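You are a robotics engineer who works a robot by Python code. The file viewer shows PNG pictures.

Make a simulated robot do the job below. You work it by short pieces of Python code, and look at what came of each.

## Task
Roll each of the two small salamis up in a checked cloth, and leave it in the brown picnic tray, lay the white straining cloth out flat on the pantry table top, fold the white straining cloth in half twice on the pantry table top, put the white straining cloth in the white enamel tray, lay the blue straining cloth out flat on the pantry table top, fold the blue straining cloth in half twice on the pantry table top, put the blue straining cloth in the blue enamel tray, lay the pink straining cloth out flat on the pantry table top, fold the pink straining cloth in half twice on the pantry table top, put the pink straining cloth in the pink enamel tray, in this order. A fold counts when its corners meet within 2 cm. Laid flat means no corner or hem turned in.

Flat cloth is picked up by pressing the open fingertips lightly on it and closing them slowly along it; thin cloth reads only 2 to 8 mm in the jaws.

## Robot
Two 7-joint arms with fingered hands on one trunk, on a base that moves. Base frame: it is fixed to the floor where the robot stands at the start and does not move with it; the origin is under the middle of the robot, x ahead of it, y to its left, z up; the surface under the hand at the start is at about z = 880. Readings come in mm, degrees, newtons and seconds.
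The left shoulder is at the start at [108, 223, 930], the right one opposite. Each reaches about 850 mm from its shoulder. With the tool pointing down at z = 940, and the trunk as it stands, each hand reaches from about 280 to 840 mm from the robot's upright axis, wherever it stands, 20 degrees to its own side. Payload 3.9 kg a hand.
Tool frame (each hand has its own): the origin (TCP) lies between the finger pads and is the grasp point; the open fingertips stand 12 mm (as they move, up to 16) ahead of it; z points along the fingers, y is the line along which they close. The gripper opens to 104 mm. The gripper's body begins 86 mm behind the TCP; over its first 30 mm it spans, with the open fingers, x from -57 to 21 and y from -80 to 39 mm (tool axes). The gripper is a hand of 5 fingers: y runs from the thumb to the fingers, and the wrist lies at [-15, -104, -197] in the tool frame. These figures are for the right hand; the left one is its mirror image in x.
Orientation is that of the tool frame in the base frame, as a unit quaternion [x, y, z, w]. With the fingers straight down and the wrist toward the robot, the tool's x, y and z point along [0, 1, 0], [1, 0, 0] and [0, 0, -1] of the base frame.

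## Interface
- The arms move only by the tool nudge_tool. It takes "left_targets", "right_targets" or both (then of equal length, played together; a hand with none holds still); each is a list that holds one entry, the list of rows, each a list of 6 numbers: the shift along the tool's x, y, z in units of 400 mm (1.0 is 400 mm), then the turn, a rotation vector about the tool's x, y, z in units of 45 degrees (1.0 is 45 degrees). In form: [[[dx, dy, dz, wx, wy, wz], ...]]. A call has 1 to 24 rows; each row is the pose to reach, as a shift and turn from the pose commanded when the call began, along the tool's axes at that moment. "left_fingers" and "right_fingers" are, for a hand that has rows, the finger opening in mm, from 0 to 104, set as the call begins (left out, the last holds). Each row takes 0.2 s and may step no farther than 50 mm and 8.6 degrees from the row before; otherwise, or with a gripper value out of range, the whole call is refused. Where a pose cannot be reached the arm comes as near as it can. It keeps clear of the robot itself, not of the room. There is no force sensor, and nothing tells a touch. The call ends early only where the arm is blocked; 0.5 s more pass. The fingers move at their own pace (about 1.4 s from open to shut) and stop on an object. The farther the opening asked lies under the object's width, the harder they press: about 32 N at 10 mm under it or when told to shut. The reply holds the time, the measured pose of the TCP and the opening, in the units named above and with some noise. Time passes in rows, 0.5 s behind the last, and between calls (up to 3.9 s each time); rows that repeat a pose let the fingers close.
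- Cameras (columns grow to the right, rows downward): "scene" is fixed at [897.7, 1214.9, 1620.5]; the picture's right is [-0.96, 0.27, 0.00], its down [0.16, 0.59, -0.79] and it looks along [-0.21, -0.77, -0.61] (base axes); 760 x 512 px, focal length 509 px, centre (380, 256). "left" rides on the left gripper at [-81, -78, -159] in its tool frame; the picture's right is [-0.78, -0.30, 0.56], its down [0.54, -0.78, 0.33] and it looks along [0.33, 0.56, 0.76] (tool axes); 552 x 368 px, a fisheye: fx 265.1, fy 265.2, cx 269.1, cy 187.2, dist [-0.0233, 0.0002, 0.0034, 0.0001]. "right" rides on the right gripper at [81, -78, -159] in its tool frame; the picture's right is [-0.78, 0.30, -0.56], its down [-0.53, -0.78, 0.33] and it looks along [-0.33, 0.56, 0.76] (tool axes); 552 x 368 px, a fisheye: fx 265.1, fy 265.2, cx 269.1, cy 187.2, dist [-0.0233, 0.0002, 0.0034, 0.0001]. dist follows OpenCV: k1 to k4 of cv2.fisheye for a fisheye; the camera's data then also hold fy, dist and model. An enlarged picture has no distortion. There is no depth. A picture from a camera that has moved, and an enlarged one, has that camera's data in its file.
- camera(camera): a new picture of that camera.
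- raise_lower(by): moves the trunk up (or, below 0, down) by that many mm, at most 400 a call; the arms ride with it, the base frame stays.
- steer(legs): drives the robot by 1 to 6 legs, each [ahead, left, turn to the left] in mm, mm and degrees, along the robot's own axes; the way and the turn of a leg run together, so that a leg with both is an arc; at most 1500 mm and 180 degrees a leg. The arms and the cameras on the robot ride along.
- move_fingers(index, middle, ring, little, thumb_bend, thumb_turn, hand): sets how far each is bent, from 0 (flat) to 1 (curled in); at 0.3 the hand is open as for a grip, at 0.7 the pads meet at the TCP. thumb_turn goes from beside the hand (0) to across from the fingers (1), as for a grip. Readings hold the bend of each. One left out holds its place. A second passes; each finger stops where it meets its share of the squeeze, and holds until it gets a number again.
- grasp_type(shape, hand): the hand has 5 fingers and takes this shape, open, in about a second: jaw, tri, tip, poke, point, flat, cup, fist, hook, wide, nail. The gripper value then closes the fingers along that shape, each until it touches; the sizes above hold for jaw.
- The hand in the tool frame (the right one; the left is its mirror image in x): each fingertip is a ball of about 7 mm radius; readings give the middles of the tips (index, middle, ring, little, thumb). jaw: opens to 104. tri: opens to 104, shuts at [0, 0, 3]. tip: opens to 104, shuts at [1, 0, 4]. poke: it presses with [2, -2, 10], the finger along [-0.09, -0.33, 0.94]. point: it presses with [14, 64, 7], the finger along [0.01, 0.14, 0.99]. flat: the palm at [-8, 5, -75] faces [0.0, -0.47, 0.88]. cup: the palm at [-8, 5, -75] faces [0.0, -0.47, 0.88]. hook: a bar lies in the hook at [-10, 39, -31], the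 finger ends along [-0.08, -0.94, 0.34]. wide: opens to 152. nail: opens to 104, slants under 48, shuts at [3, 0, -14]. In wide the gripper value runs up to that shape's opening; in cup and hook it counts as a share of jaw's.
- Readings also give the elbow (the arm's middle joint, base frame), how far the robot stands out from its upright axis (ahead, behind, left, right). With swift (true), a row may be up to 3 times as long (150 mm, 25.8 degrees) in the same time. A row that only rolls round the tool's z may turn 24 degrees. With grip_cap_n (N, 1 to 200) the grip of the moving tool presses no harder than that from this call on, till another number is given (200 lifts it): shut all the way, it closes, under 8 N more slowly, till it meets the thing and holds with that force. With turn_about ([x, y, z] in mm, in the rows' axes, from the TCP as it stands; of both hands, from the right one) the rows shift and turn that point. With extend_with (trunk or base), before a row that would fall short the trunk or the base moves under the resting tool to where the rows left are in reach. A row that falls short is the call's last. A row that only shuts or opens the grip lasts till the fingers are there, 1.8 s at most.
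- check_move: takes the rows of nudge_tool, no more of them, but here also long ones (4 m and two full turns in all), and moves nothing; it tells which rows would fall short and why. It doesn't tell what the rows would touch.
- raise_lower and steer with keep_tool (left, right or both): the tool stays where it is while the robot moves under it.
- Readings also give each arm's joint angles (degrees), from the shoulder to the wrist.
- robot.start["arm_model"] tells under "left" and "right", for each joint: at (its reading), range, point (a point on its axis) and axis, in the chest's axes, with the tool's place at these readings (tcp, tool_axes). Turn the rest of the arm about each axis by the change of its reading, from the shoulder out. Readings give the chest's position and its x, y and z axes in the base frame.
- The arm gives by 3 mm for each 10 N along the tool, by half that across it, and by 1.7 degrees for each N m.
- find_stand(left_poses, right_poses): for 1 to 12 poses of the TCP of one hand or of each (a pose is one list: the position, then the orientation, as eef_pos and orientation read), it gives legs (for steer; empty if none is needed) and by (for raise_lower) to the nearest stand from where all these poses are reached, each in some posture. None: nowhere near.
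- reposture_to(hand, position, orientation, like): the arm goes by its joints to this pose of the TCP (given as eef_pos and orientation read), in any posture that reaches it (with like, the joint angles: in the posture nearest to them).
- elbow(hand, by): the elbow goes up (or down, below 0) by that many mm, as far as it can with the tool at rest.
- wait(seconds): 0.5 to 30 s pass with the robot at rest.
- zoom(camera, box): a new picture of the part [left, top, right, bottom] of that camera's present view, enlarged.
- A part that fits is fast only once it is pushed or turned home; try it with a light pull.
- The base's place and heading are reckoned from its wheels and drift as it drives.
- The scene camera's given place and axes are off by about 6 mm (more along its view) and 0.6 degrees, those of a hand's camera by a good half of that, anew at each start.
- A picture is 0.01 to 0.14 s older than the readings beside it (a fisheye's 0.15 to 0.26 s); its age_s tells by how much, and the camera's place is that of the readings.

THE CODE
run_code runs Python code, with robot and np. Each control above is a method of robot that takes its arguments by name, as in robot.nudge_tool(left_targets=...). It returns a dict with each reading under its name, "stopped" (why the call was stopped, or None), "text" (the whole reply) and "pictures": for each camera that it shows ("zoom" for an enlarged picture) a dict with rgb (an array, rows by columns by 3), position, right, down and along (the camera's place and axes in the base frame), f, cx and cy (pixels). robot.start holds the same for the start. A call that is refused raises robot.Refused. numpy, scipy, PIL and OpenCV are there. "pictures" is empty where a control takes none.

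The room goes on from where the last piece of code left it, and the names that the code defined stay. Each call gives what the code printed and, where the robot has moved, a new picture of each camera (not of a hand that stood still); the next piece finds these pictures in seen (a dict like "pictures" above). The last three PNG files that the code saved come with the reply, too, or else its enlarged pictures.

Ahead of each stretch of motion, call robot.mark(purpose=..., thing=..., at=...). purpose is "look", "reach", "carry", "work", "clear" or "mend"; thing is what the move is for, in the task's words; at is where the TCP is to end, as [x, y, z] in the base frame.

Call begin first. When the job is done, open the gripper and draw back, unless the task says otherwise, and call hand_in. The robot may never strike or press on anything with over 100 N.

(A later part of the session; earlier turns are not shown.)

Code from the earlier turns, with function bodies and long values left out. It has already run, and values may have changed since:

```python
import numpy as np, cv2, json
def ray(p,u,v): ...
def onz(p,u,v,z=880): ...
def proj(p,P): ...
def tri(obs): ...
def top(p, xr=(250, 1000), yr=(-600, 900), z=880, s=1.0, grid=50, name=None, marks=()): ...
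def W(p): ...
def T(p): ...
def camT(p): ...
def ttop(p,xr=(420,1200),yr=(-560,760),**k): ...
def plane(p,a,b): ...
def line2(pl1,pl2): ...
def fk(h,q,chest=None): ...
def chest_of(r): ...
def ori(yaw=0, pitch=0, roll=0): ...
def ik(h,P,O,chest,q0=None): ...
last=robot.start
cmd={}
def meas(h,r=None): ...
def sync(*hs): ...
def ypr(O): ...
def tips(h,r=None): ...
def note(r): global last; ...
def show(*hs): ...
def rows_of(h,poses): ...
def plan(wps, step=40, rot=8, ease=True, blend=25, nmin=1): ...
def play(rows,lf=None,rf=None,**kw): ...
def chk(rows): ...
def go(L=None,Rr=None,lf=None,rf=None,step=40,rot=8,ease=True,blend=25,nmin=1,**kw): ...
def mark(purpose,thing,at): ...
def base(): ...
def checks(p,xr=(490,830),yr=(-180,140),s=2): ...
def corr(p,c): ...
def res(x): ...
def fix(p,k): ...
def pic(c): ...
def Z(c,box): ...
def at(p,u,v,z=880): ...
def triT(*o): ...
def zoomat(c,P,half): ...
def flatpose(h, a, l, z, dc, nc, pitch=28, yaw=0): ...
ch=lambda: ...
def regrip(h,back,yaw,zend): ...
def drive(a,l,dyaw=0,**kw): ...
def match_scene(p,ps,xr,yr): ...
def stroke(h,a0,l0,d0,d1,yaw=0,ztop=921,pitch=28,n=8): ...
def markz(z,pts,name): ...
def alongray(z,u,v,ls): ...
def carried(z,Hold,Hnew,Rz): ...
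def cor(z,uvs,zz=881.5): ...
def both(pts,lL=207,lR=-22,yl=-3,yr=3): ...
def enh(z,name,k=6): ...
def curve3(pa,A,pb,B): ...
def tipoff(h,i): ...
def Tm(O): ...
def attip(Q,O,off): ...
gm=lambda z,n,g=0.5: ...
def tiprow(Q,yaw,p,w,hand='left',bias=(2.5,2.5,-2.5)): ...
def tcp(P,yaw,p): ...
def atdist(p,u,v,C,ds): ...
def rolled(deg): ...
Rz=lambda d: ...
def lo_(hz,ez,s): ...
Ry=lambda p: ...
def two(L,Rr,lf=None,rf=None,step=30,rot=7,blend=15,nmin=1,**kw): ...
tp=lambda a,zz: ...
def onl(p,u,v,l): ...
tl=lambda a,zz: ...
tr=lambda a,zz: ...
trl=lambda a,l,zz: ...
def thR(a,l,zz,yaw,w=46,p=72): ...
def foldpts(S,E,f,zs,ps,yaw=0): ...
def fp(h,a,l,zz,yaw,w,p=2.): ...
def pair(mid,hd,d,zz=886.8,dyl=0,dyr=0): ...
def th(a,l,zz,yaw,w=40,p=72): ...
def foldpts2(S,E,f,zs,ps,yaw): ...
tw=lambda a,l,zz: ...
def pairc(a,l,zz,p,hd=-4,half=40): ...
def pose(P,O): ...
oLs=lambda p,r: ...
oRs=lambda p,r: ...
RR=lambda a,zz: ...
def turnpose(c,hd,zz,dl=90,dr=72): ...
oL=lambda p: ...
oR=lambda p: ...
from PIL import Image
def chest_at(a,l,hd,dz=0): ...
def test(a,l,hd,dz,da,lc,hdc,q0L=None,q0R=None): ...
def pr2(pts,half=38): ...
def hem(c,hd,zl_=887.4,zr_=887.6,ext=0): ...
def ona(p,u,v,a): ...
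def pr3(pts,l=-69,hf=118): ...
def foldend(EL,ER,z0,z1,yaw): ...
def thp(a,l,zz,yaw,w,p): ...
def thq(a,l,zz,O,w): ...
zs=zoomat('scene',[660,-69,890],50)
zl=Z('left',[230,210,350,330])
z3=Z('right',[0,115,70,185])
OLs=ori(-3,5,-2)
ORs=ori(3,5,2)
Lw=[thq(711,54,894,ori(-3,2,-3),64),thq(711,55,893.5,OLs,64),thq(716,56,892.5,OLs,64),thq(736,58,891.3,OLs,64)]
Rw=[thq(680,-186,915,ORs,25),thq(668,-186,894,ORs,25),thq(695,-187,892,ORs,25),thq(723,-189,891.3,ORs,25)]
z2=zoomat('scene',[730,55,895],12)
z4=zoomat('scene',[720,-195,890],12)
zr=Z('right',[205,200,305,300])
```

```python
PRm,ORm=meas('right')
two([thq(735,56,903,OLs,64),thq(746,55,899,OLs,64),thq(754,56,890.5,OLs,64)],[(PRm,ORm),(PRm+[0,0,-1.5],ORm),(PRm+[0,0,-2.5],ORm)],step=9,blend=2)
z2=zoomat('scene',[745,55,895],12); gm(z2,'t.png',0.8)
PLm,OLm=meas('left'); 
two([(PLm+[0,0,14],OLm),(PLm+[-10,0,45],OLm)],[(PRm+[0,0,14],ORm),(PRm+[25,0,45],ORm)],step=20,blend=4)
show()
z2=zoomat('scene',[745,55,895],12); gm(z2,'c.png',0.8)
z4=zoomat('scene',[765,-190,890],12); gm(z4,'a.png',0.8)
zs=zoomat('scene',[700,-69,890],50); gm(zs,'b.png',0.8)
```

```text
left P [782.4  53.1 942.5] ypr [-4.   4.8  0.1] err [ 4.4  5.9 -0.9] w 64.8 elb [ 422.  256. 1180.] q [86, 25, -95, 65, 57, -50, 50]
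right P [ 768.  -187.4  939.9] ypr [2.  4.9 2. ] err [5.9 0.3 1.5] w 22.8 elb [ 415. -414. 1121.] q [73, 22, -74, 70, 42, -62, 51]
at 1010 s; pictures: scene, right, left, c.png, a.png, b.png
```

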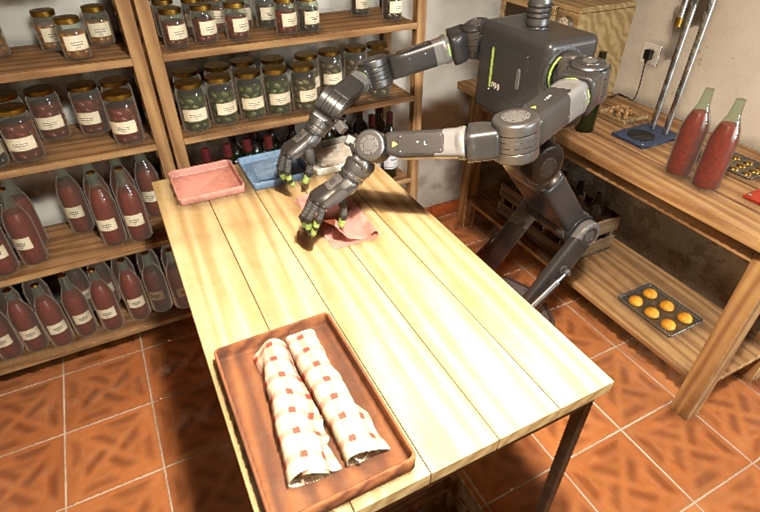

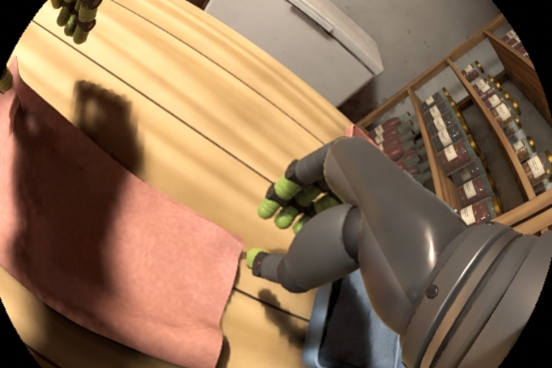

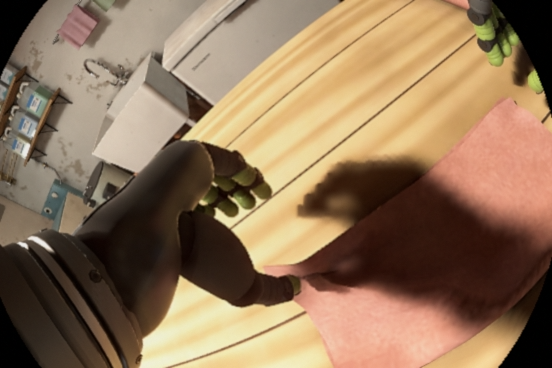

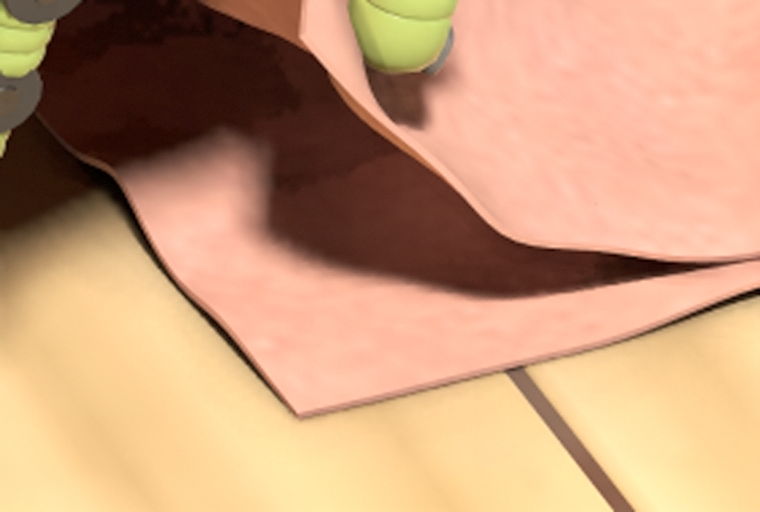

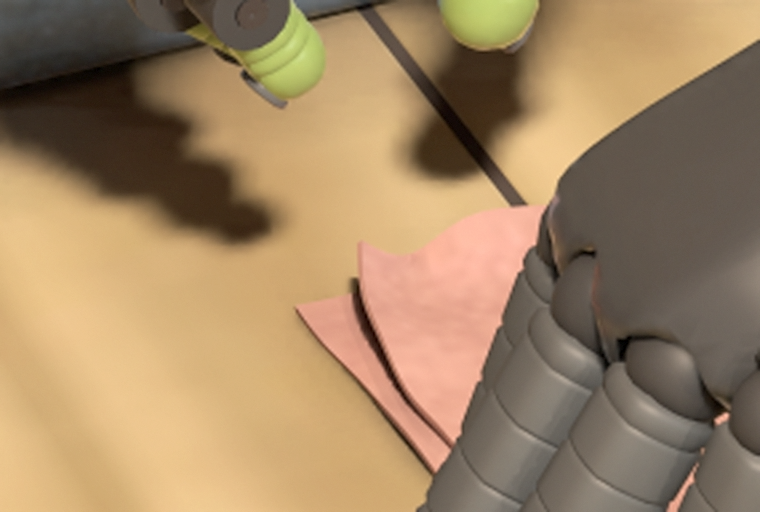

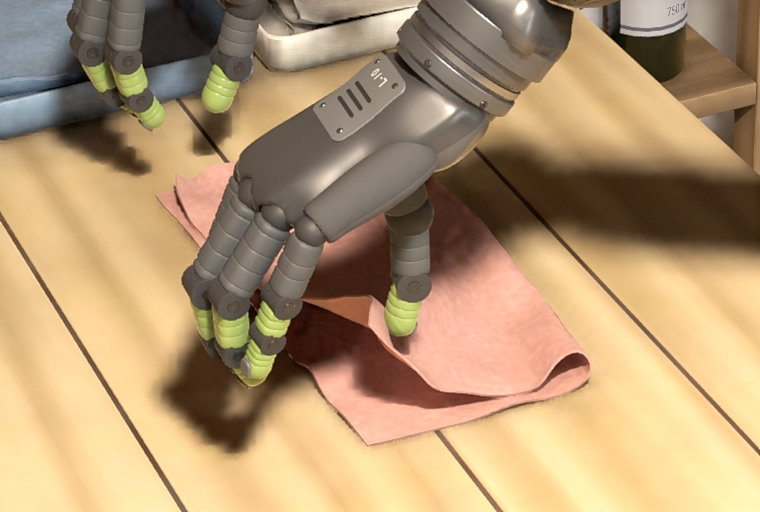

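```python
print(cor(zs,[(368,444),(156,196),(588,380)],882))
zl=Z('left',[255,245,335,325]); gm(zl,'t.png',0.6)
mark('mend','pink straining cloth',[772,75,898])
BL=np.array([4.5,6.3,-0.5]); BR=np.array([5,0.3,2.6])
Pp,Op=fp('right',752,-120,888.5,20,24,2.5)
two([thq(736,56,915,OLs,64),thq(733,57,894,OLs,64),thq(733,57,894,OLs,64)],[(Pp+[8,-20,40],ori(14,4)),(Pp+[0,0,18],Op),(Pp,Op)],rf=24,step=18,blend=4)
show(); print(tips('left').round(1)[4],tips('right').round(1))
z2=zoomat('scene',[745,45,895],16); gm(z2,'c.png',0.8)
zl=Z('left',[255,245,335,325]); gm(zl,'a.png',0.6)
zr=zoomat('right',tips('left')[4],22); gm(zr,'b.png',0.6)
```

```text
[[ 765.4   69.6]
 [ 780.4 -192.1]
 [ 648.6   69.5]]
left P [772.5  55.7 899.6] ypr [-3.7  5.1 -0.8] err [ 5.   6.8 -1.1] w 64.8 elb [ 413.  258. 1154.] q [81, 26, -95, 67, 52, -47, 54]
right P [ 733.5 -123.6  893.6] ypr [19.5  2.5 -0.2] err [5.8 1.1 4.6] w 23.5 elb [ 420. -394. 1104.] q [71, 18, -78, 69, 47, -55, 38]
[733.   57.9 892.4] [[ 749.3 -111.4  890.6]
 [ 754.4 -127.4  890.9]
 [ 762.5 -143.6  894.7]
 [ 768.7 -156.8  906.8]
 [ 715.1 -130.   889.6]]
at 1012 s; pictures: scene, right, left, c.png, a.png, b.png
```

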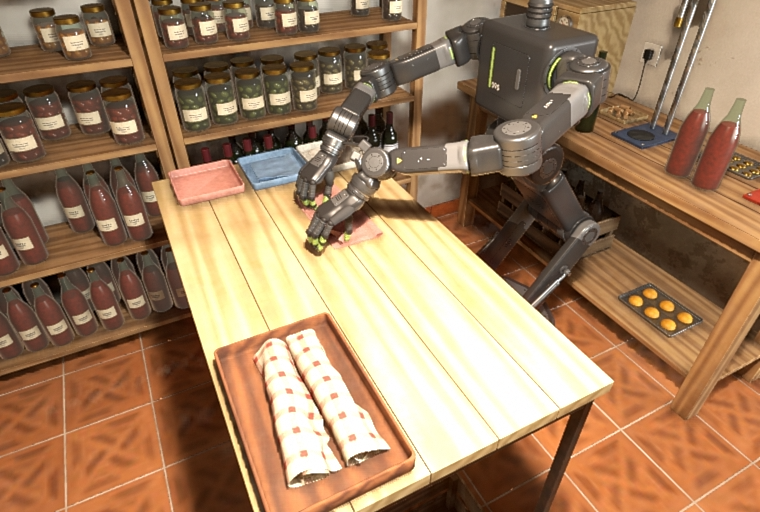

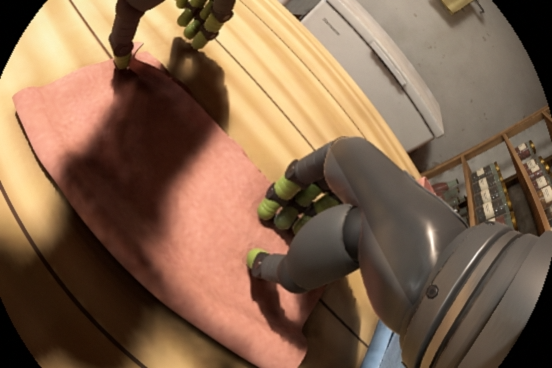

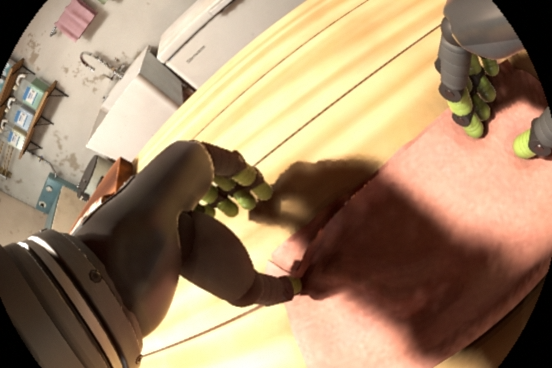

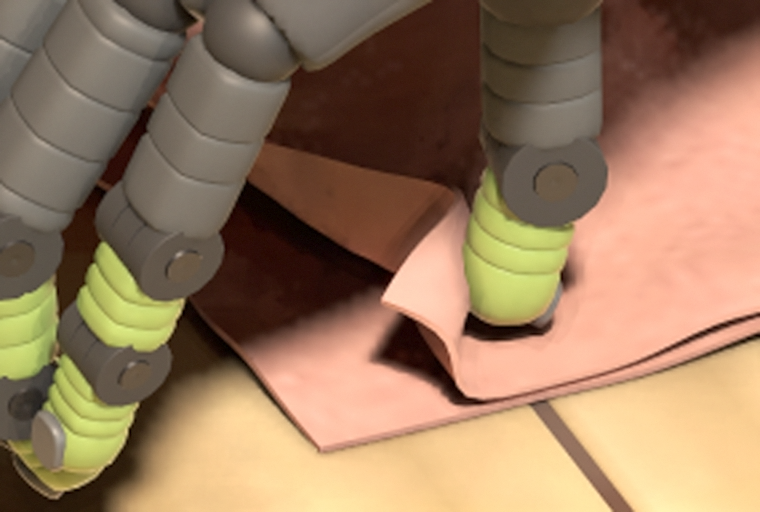

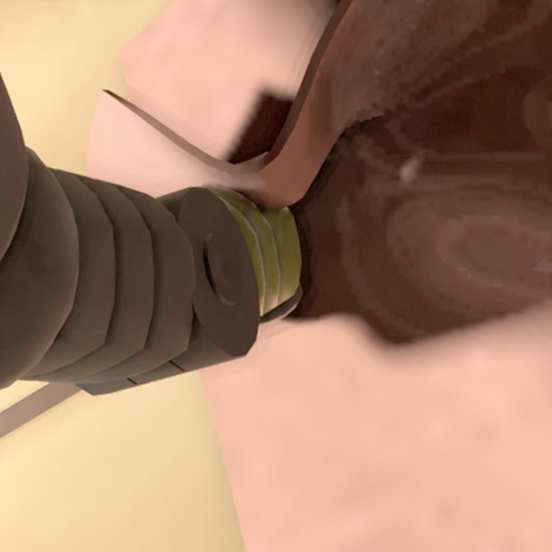

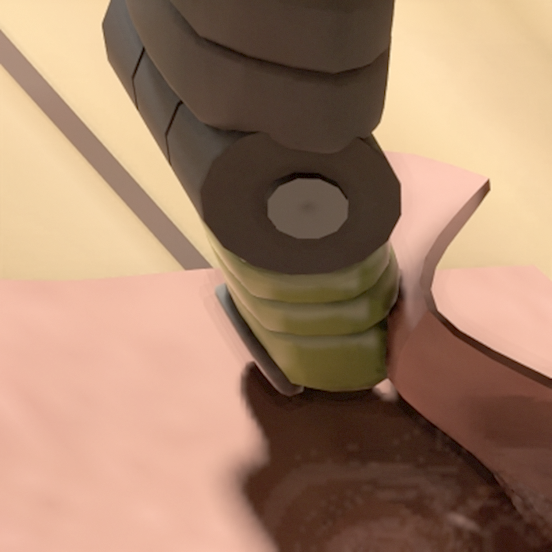

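```python
two([thq(736,80,895,OLs,64)],None,step=10)
show(); print(tips('left').round(1)[4],tips('right').round(1))
z2=zoomat('scene',[745,55,895],16); gm(z2,'c.png',0.8)
zl=Z('left',[255,235,345,325]); gm(zl,'a.png',0.6)
zr=zoomat('right',tips('left')[4],22); gm(zr,'b.png',0.6)
```

```text
left P [775.6  77.  901.8] ypr [-3.7  4.9 -0.7] err [5.1 5.1 0.1] w 64.8 elb [ 413.  271. 1161.] q [82, 28, -96, 66, 54, -45, 52]
right P [ 733.6 -123.7  893.5] ypr [19.5  2.4 -0.1] err [5.9 0.9 4.5] w 23.6 elb [ 418. -393. 1102.] q [71, 18, -78, 69, 47, -55, 37]
[735.5  78.1 895.9] [[ 749.3 -111.6  890.5]
 [ 754.4 -127.5  890.8]
 [ 762.6 -143.7  894.5]
 [ 768.8 -157.   906.6]
 [ 715.2 -130.1  889.5]]
at 1013 s; pictures: scene, left, c.png, a.png, b.png
```

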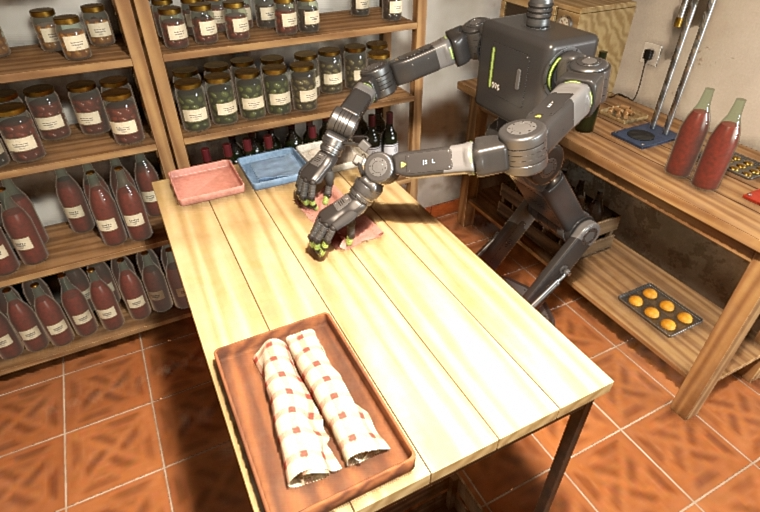

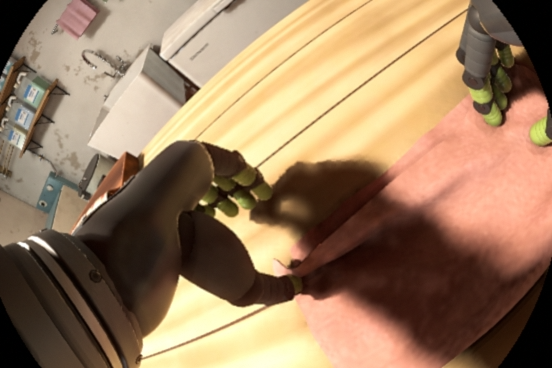

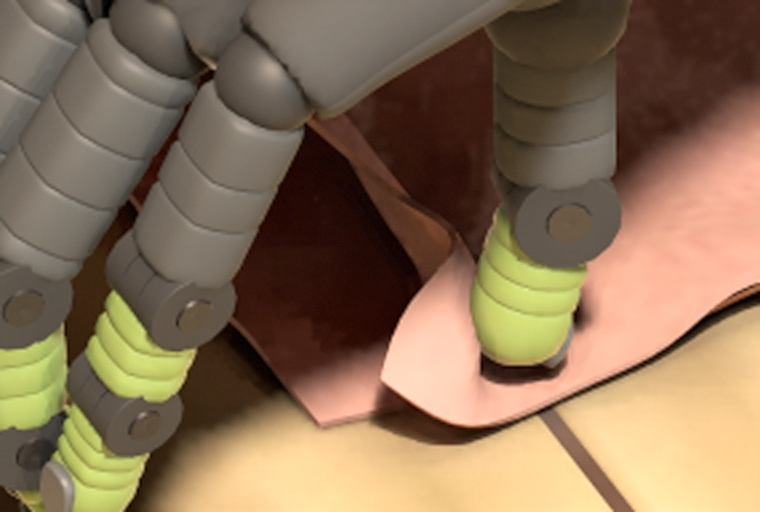

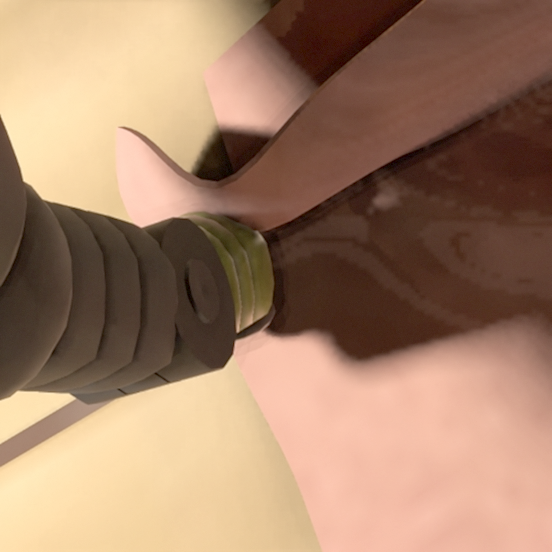

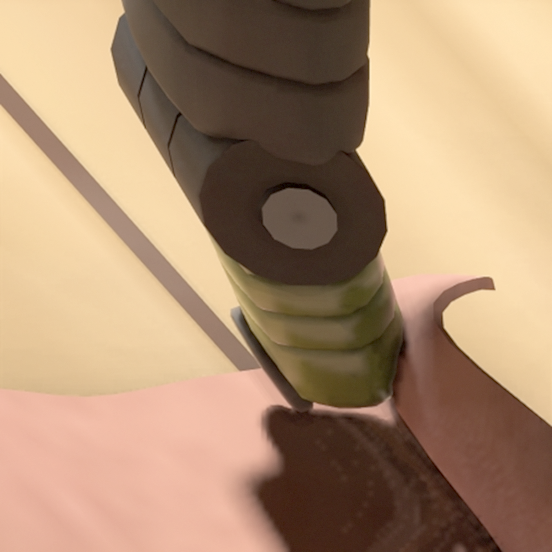

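```python
p0=pic('right')
two([thq(736,92,895.5,OLs,64)],None,step=10)
zl0=Z('left',[255,235,345,325])
note(robot.wait(seconds=1.5))
show(); print(tips('left').round(1)[4],tips('right').round(1))
z2=zoomat('scene',[745,55,895],16); gm(z2,'c.png',0.8)
zl=Z('left',[255,235,345,325]); 
Image.fromarray(np.hstack([(np.clip((z['rgb']/255.)**0.6*255,0,255)).astype(np.uint8) for z in (zl0,zl)])).save('a.png')
p1=pic('right'); Image.fromarray(np.hstack([p0['rgb'],p1['rgb']])).save('b.png')
```

```text
left P [776.   89.6 902.5] ypr [-3.5  5.  -1.1] err [5.5 5.7 0.3] w 64.0 elb [ 407.  280. 1159.] q [82, 29, -96, 66, 55, -44, 51]
right P [ 733.6 -122.6  894.4] ypr [19.5  2.5  0.1] err [5.9 2.1 5.4] w 22.6 elb [ 422. -390. 1104.] q [71, 18, -78, 69, 47, -55, 38]
[737.   91.6 895.7] [[ 749.4 -110.4  891.4]
 [ 754.5 -126.3  891.7]
 [ 762.6 -142.6  895.4]
 [ 768.8 -155.9  907.4]
 [ 715.6 -128.8  890.7]]
at 1016 s; pictures: scene, left, c.png, a.png, b.png
```

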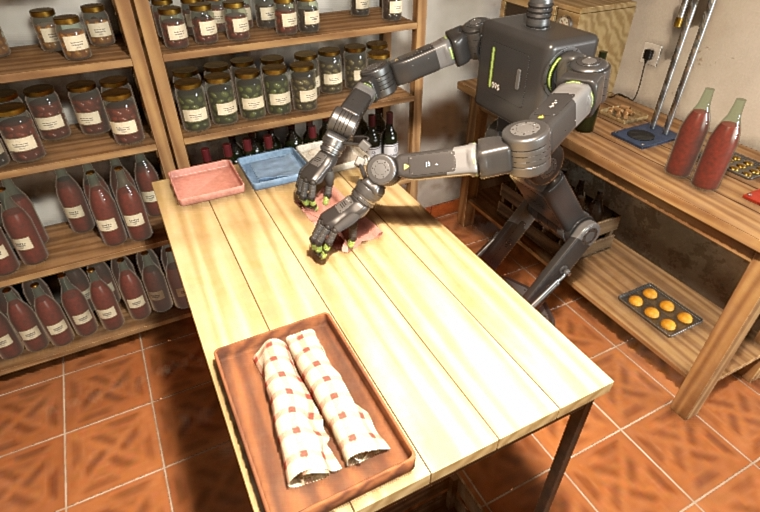

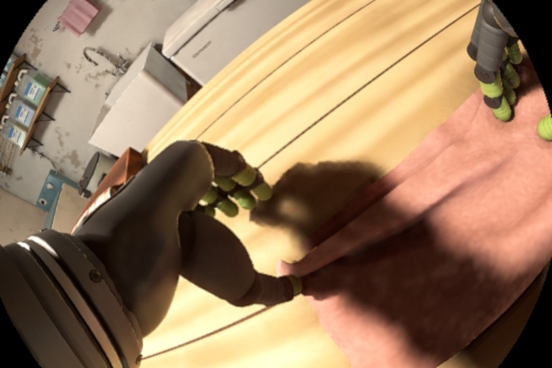

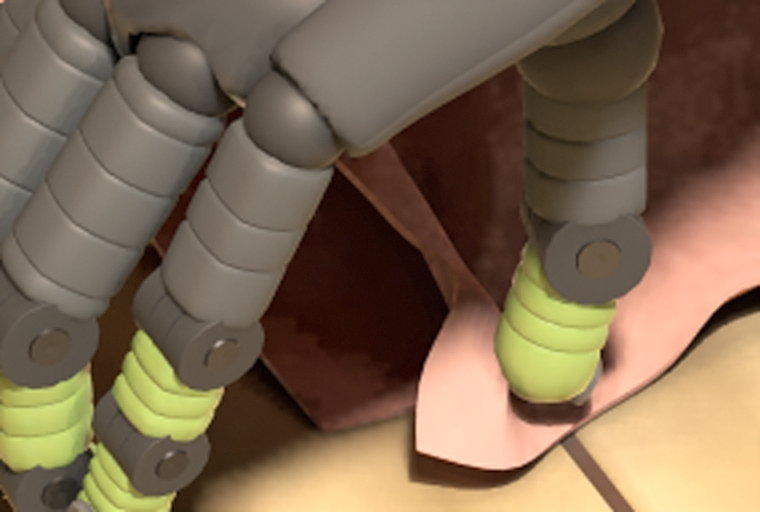

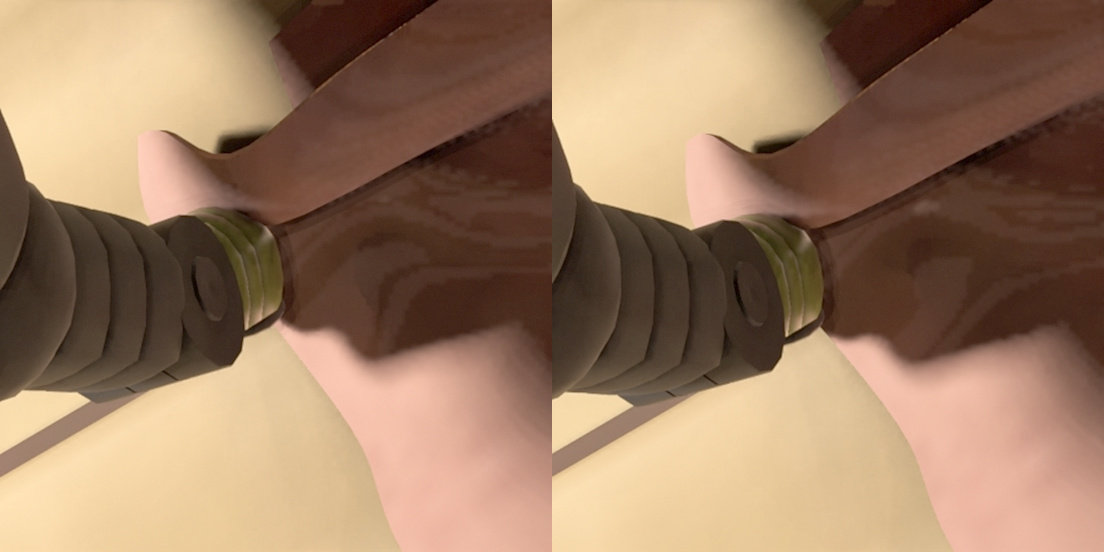

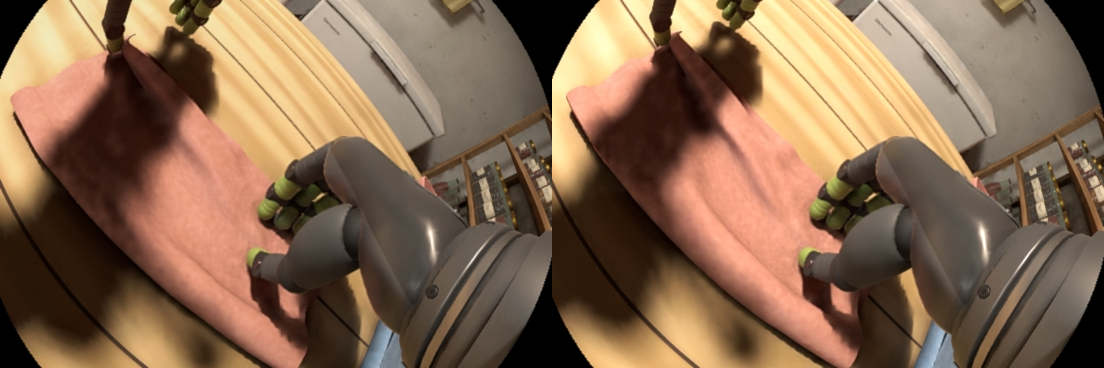

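```python
two([thq(736,88,896,ori(-3,3,-2),104)],None,lf=104,step=8,nmin=3)
show(); print(tips('left').round(1)[4],last['left_bend'],last['left_fingertips'])
z2=zoomat('scene',[745,65,895],16); gm(z2,'c.png',0.8)
zl=zoomat('left',tips('left')[4],30); gm(zl,'a.png',0.5)
zr=zoomat('right',tips('left')[4],16); gm(zr,'b.png',0.5)
```

```text
left P [795.8  86.3 904.4] ypr [-3.4  3.2 -1.3] err [5.1 7.5 2. ] w 96.4 elb [ 418.  252. 1159.] q [82, 24, -95, 56, 62, -44, 42]
right P [ 733.7 -123.   894.3] ypr [19.5  2.6  0.1] err [6.  1.6 5.3] w 24.1 elb [ 422. -390. 1104.] q [71, 18, -78, 69, 47, -55, 38]
[737.7  88.1 899.9] [0.31, 0.3, 0.3, 0.31, 0.36, 0.97] [[-5.7, 56.9, 3.8], [11.0, 59.2, 3.2], [28.5, 59.7, 0.5], [42.6, 56.7, -18.9], [-1.5, -58.2, 1.2]]
at 1019 s; pictures: scene, left, c.png, a.png, b.png
```

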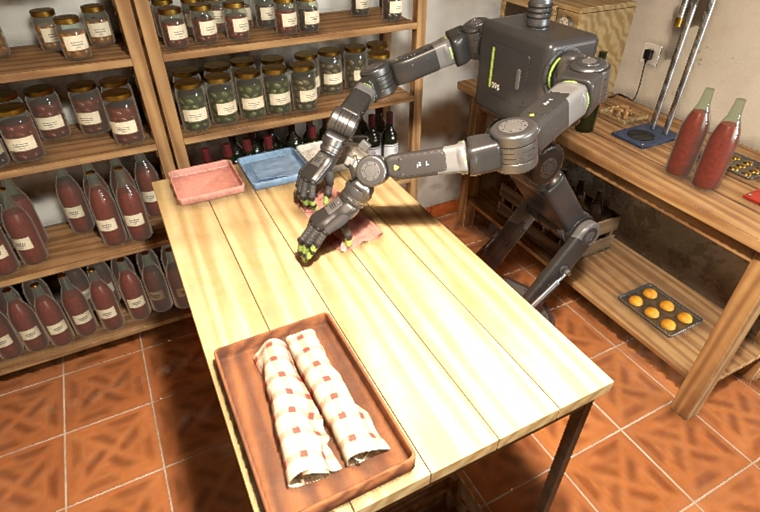

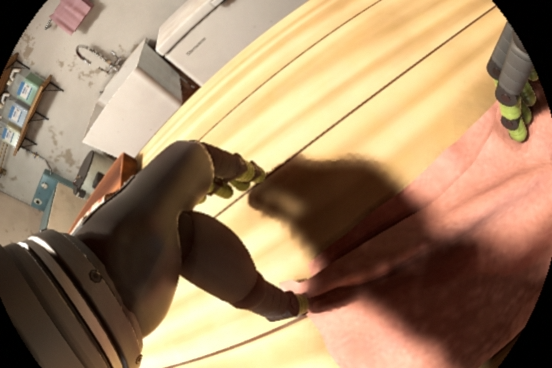

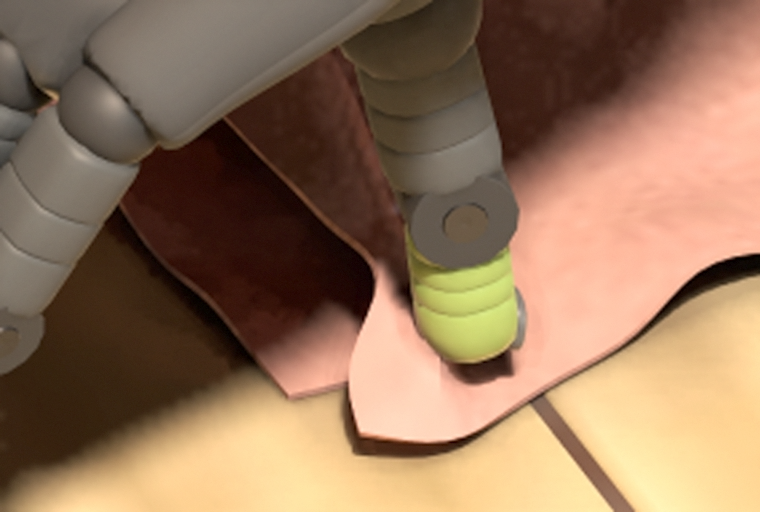

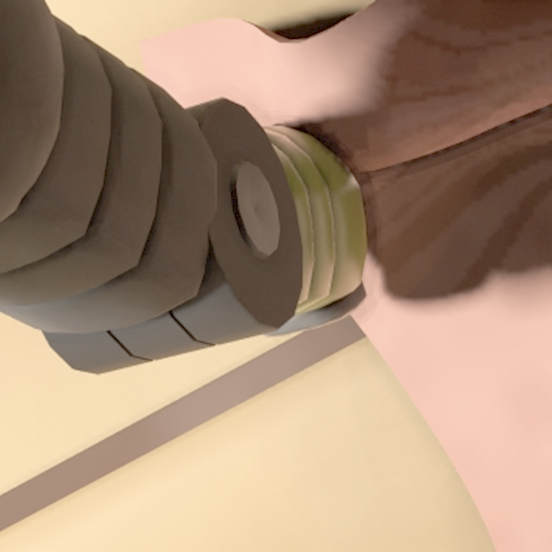

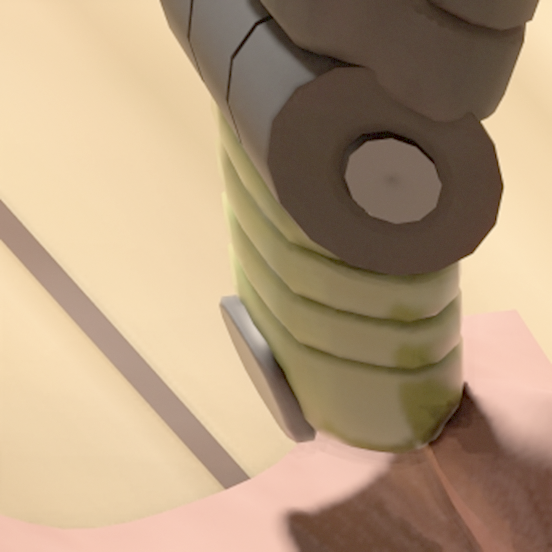

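```python
z4=zoomat('scene',[765,-170,890],20); gm(z4,'c.png',0.8)
zl=zoomat('left',[770,-170,885],45); gm(zl,'a.png',0.7)
zr=Z('right',[200,120,420,368]); gm(zr,'b.png',0.7)
```

```text
at 1023 s; pictures: c.png, a.png, b.png
```

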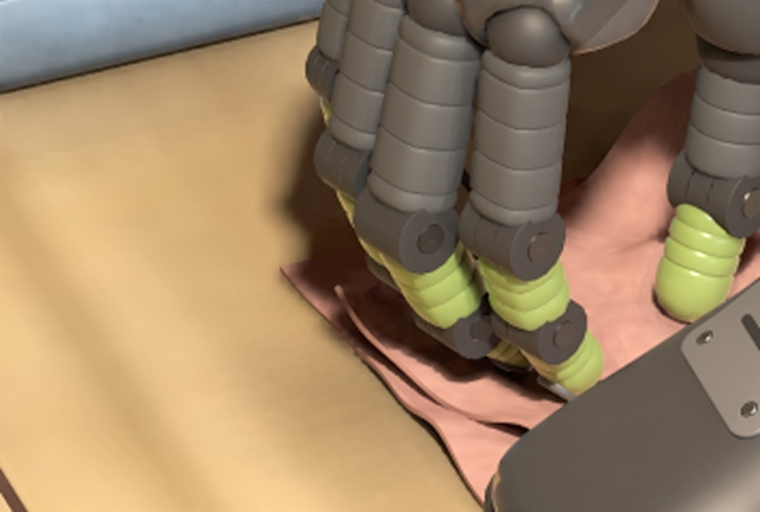

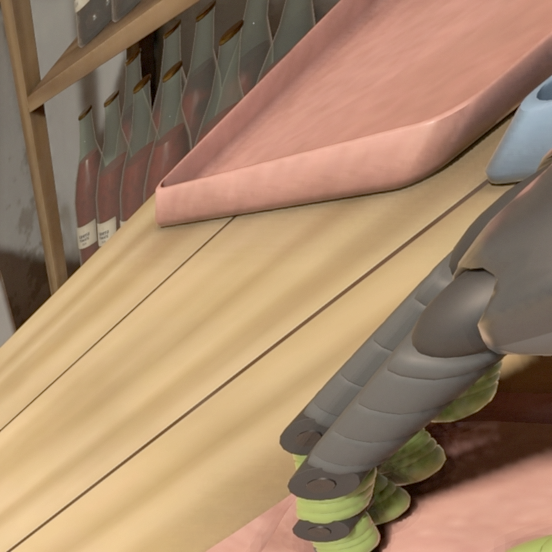

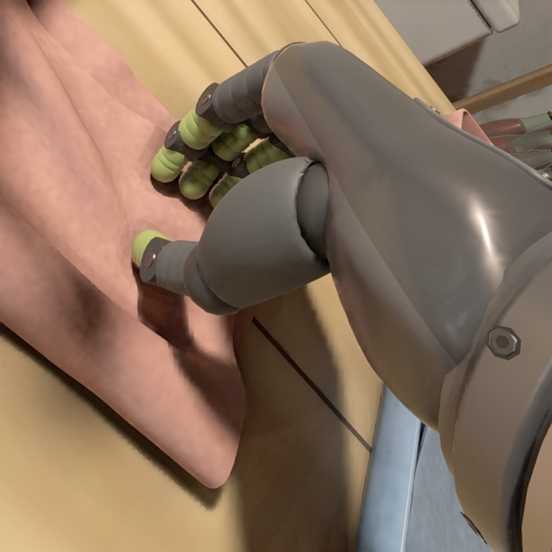

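```python
print(cor(z4,[(280,268)],882),cor(z4,[(337,286)],892))
BL=np.array([5,6.5,0]); BR=np.array([5,0.8,2.8])
PRm,ORm=meas('right')
Pp,Op=thp(741,-156,915,16,22,0)
mark('mend','pink straining cloth',Pp-[0,0,25])
two([thq(735,78,902,ori(-6,3,-2),70),thq(730,68,912,ori(-10,3,-2),40)],[(PRm+[0,0,18],ORm),(Pp,Op)],lf=40,rf=22,step=16,blend=4)
show()
z4=zoomat('scene',[765,-170,890],16); gm(z4,'c.png',0.8)
zr=Z('right',[190,170,330,310]); gm(zr,'b.png',0.7)
zl=zoomat('left',[765,-175,885],25); gm(zl,'a.png',0.7)
```

```text
[[ 782.4 -187.9]] [[ 778.5 -159.2]]
left P [755.9  64.7 917.4] ypr [-10.6   3.   -0.9] err [3.9 7.8 1.2] w 42.6 elb [ 405.  282. 1171.] q [84, 30, -96, 70, 61, -45, 44]
right P [ 757.6 -151.7  916.6] ypr [15.7  0.4  0.1] err [3.8 0.  1.4] w 21.3 elb [ 421. -389. 1124.] q [74, 17, -76, 62, 52, -58, 33]
at 1025 s; pictures: scene, right, left, c.png, b.png, a.png
```

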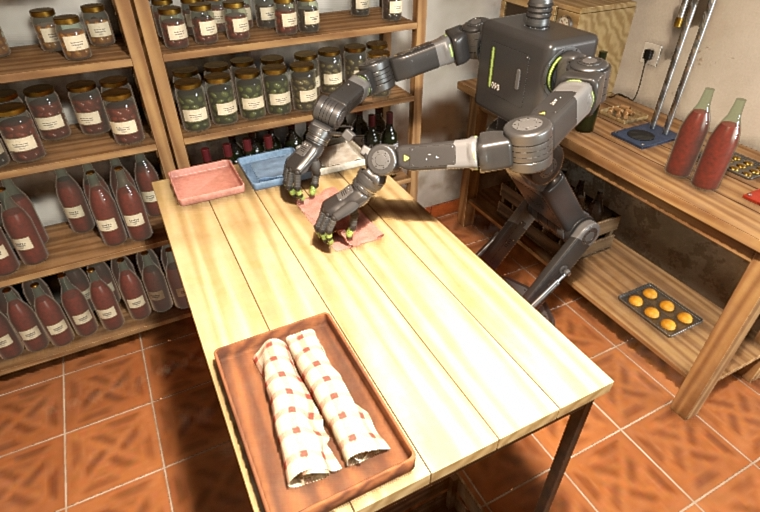

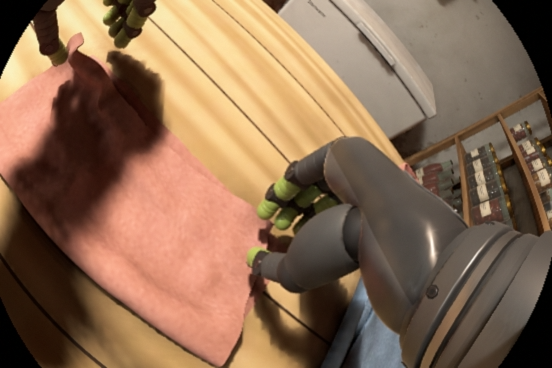

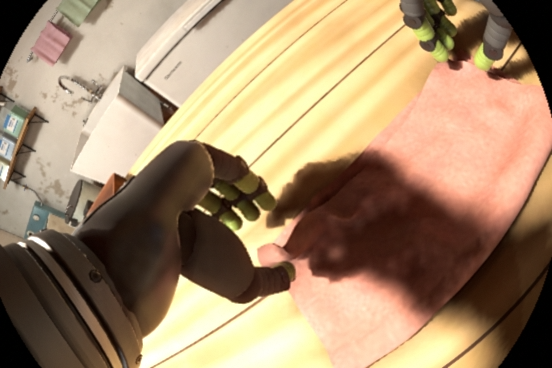

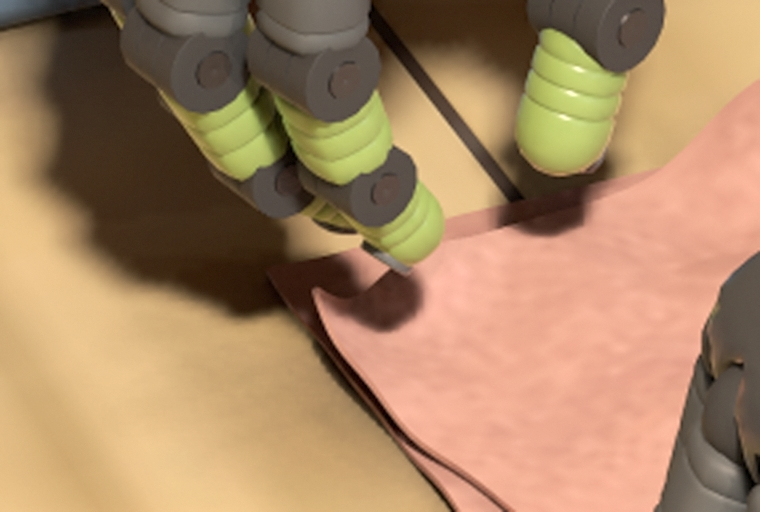

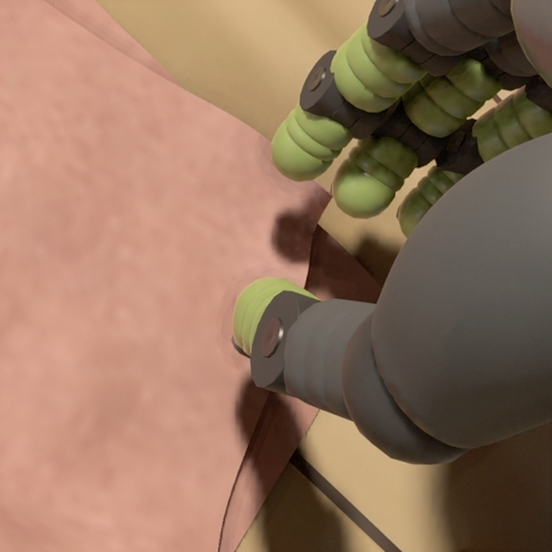

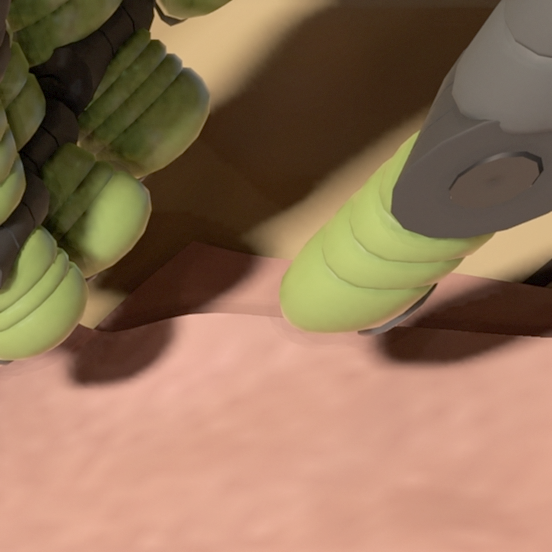

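```python
print(triT((zr,331,195),(zl,77,323)),triT((zr,331,195),(z4,312,288)),triT((zl,77,323),(z4,312,288)))
print('low',cor(zl,[(195,240)],882),cor(z4,[(267,271)],882))
print('top hem',cor(zr,[(265,135),(165,75),(50,0)],886),'side',cor(zr,[(305,280),(262,405),(222,530)],886))
```

```text
(array([ 782.1, -160.3,  894.7]), [3.3, 3.3]) (array([ 782.6, -158.6,  896.3]), [2.4, 2.4]) (array([ 780. , -161.1,  892.2]), [0.3, 0.3])
low [[ 783.3 -190.6]] [[ 780.4 -186.9]]
top hem [[ 790.2 -140.6]
 [ 781.2 -112.1]
 [ 772.9  -81.3]] side [[ 769.3 -171.1]
 [ 739.2 -179.1]
 [ 713.8 -186.6]]
at 1025 s; pictures: none, as the robot has not moved
```

```python
BR=np.array([4,0.3,2.6])
Pp,Op=thp(756,-151,889.5,16,28,0)
two(None,[(Pp+[0,0,10],Op),(Pp,Op)],rf=28,step=14,blend=3)
two([thq(712,52,960,ori(-8,6,-3),40),thq(676,36,1002,ori(-6,12,-4),40)],None,step=20)
show(); print(tips('right').round(1))
z5=zoomat('scene',[765,-150,900],14); gm(z5,'c.png',0.8)
zr=Z('right',[195,185,305,295]); gm(zr,'b.png',0.7)
```

```text
left P [ 701.    33.8 1009.1] ypr [-6.7 11.5 -3.2] err [ 3.8  6.5 -1.3] w 38.5 elb [ 386.  320. 1203.] q [89, 38, -93, 97, 46, -58, 67]
right P [ 777.2 -144.5  893.2] ypr [15.7  0.1  0.1] err [4.5 0.8 3.3] w 26.7 elb [ 430. -358. 1112.] q [73, 12, -75, 51, 53, -53, 28]
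[[ 796.2 -133.   889.3]
 [ 800.5 -149.7  889.9]
 [ 805.9 -165.7  893.3]
 [ 810.7 -180.3  904.9]
 [ 756.1 -150.6  890. ]]
at 1028 s; pictures: scene, right, left, c.png, b.png
```

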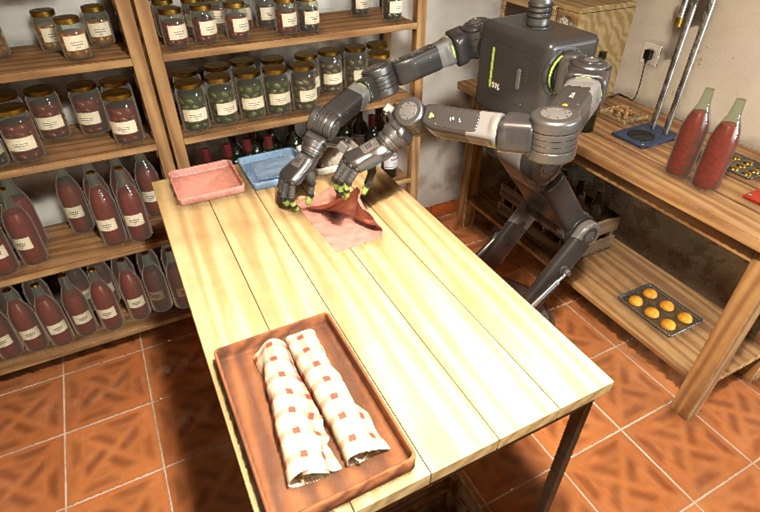

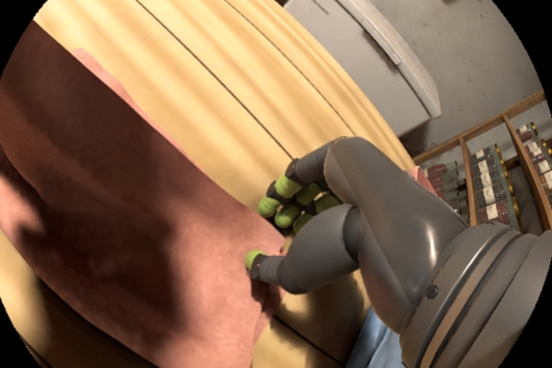

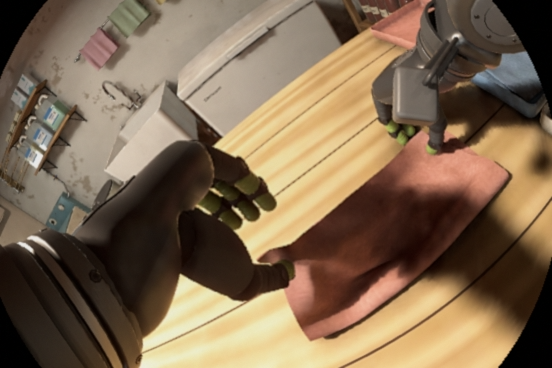

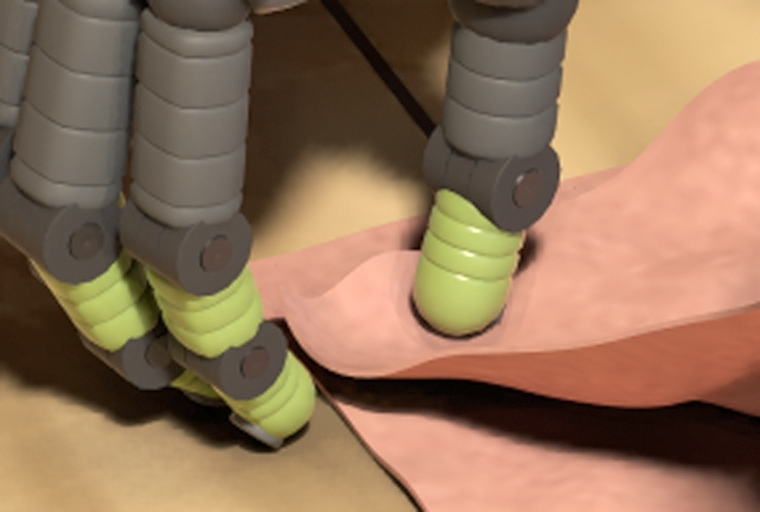

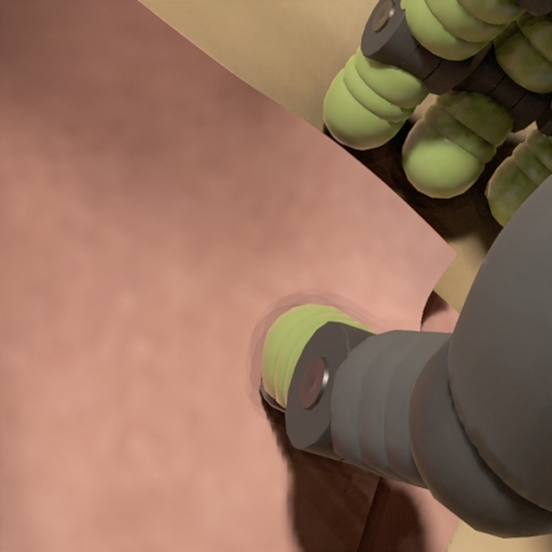

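```python
A=[(455,253),(410,204),(370,166),(320,130),(260,92),(200,48),(140,2)]
print(curve3(zr,A,z5,[(277,287),(290,325),(315,360),(345,376),(385,374),(440,357),(520,351),(600,338),(760,303)]).round(1))
print(proj(camT(z5),tips('right')[4]), proj(camT(z5),tips('right')[0]))
```

```text
[[ 782.6 -157.5  896.     1.7]
 [ 783.6 -147.3  897.2    0. ]
 [ 784.1 -138.8  895.8    0.1]
 [ 782.6 -128.9  894.7    0. ]
 [ 777.2 -117.   898.3    0. ]
 [ 769.8 -105.   906.3    0. ]
 [ 765.   -94.5  911.3    0.1]]
[433.39608384 293.26059502] [244.81482965 401.84902663]
at 1028 s; pictures: none, as the robot has not moved
```

```python
two([thq(634,26,993,ori(-6,16,-4),40)],None,step=18)
show(); print(tips('right').round(1))
z5=zoomat('scene',[765,-150,900],14); gm(z5,'c.png',0.8)
zr=Z('right',[195,185,305,295]); gm(zr,'b.png',0.7)
```

```text
left P [ 658.6   23.4 1002.4] ypr [-6.6 15.8 -2.7] err [ 4.   5.8 -0.8] w 38.5 elb [ 373.  333. 1188.] q [86, 41, -93, 109, 34, -63, 78]
right P [ 777.1 -144.2  893.4] ypr [15.7  0.   0.2] err [4.5 1.1 3.5] w 25.9 elb [ 430. -358. 1112.] q [73, 12, -75, 51, 53, -53, 28]
[[ 796.1 -132.6  889.5]
 [ 800.4 -149.4  890.1]
 [ 805.8 -165.3  893.4]
 [ 810.7 -180.   905. ]
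 [ 756.1 -150.3  890.2]]
at 1030 s; pictures: scene, left, c.png, b.png
```

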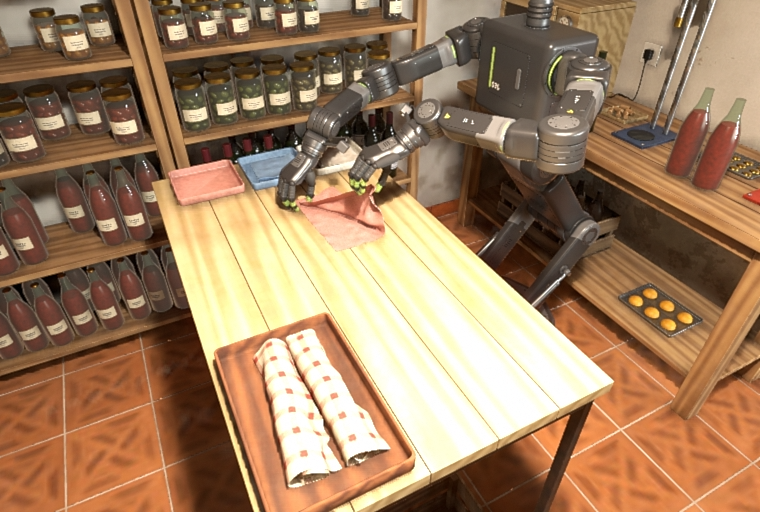

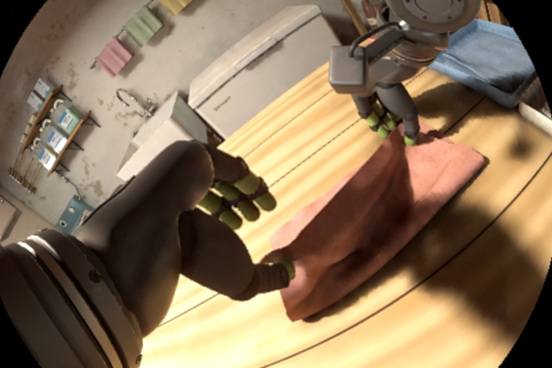

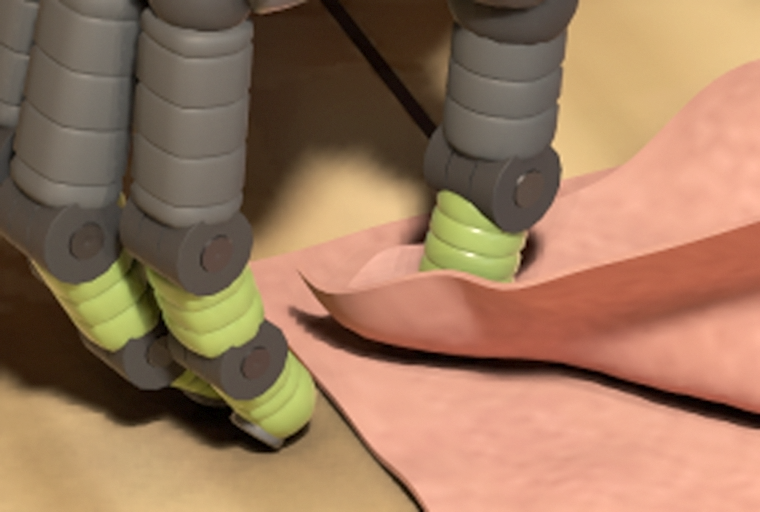

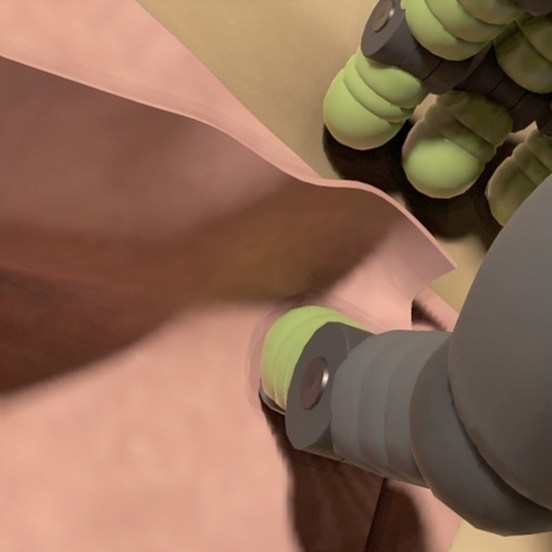

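```python
PRr,ORr=cmd['right']
go(None,[(PRr+[0,0,3.0],ORr)],nmin=1)
PRr,ORr=cmd['right']
go(None,[(PRr+[-9.5,-2.7,1],ORr)],rf=0,nmin=5,grip_cap_n=16)
show(); print(tips('right').round(1))
z5=zoomat('scene',[765,-150,900],14); gm(z5,'c.png',0.8)
zr=Z('right',[205,175,305,275]); gm(zr,'b.png',0.7)
zs=zoomat('scene',[710,-55,910],50); gm(zs,'a.png',0.8)
```

```text
left P [ 658.9   23.3 1002.5] ypr [-6.7 15.8 -2.8] err [ 4.3  5.8 -0.7] w 39.0 elb [ 373.  333. 1188.] q [86, 41, -93, 109, 34, -63, 77]
right P [ 766.9 -148.   895.9] ypr [15.7  0.1  0.1] err [3.7 0.1 2. ] w 0.1 elb [ 428. -376. 1112.] q [72, 14, -75, 56, 51, -55, 31]
[[ 768.6 -140.3  890.9]
 [ 772.2 -158.6  890.2]
 [ 773.7 -175.1  896.1]
 [ 781.9 -188.3  908.2]
 [ 759.2 -151.6  890.2]]
at 1033 s; pictures: scene, right, c.png, b.png, a.png
```

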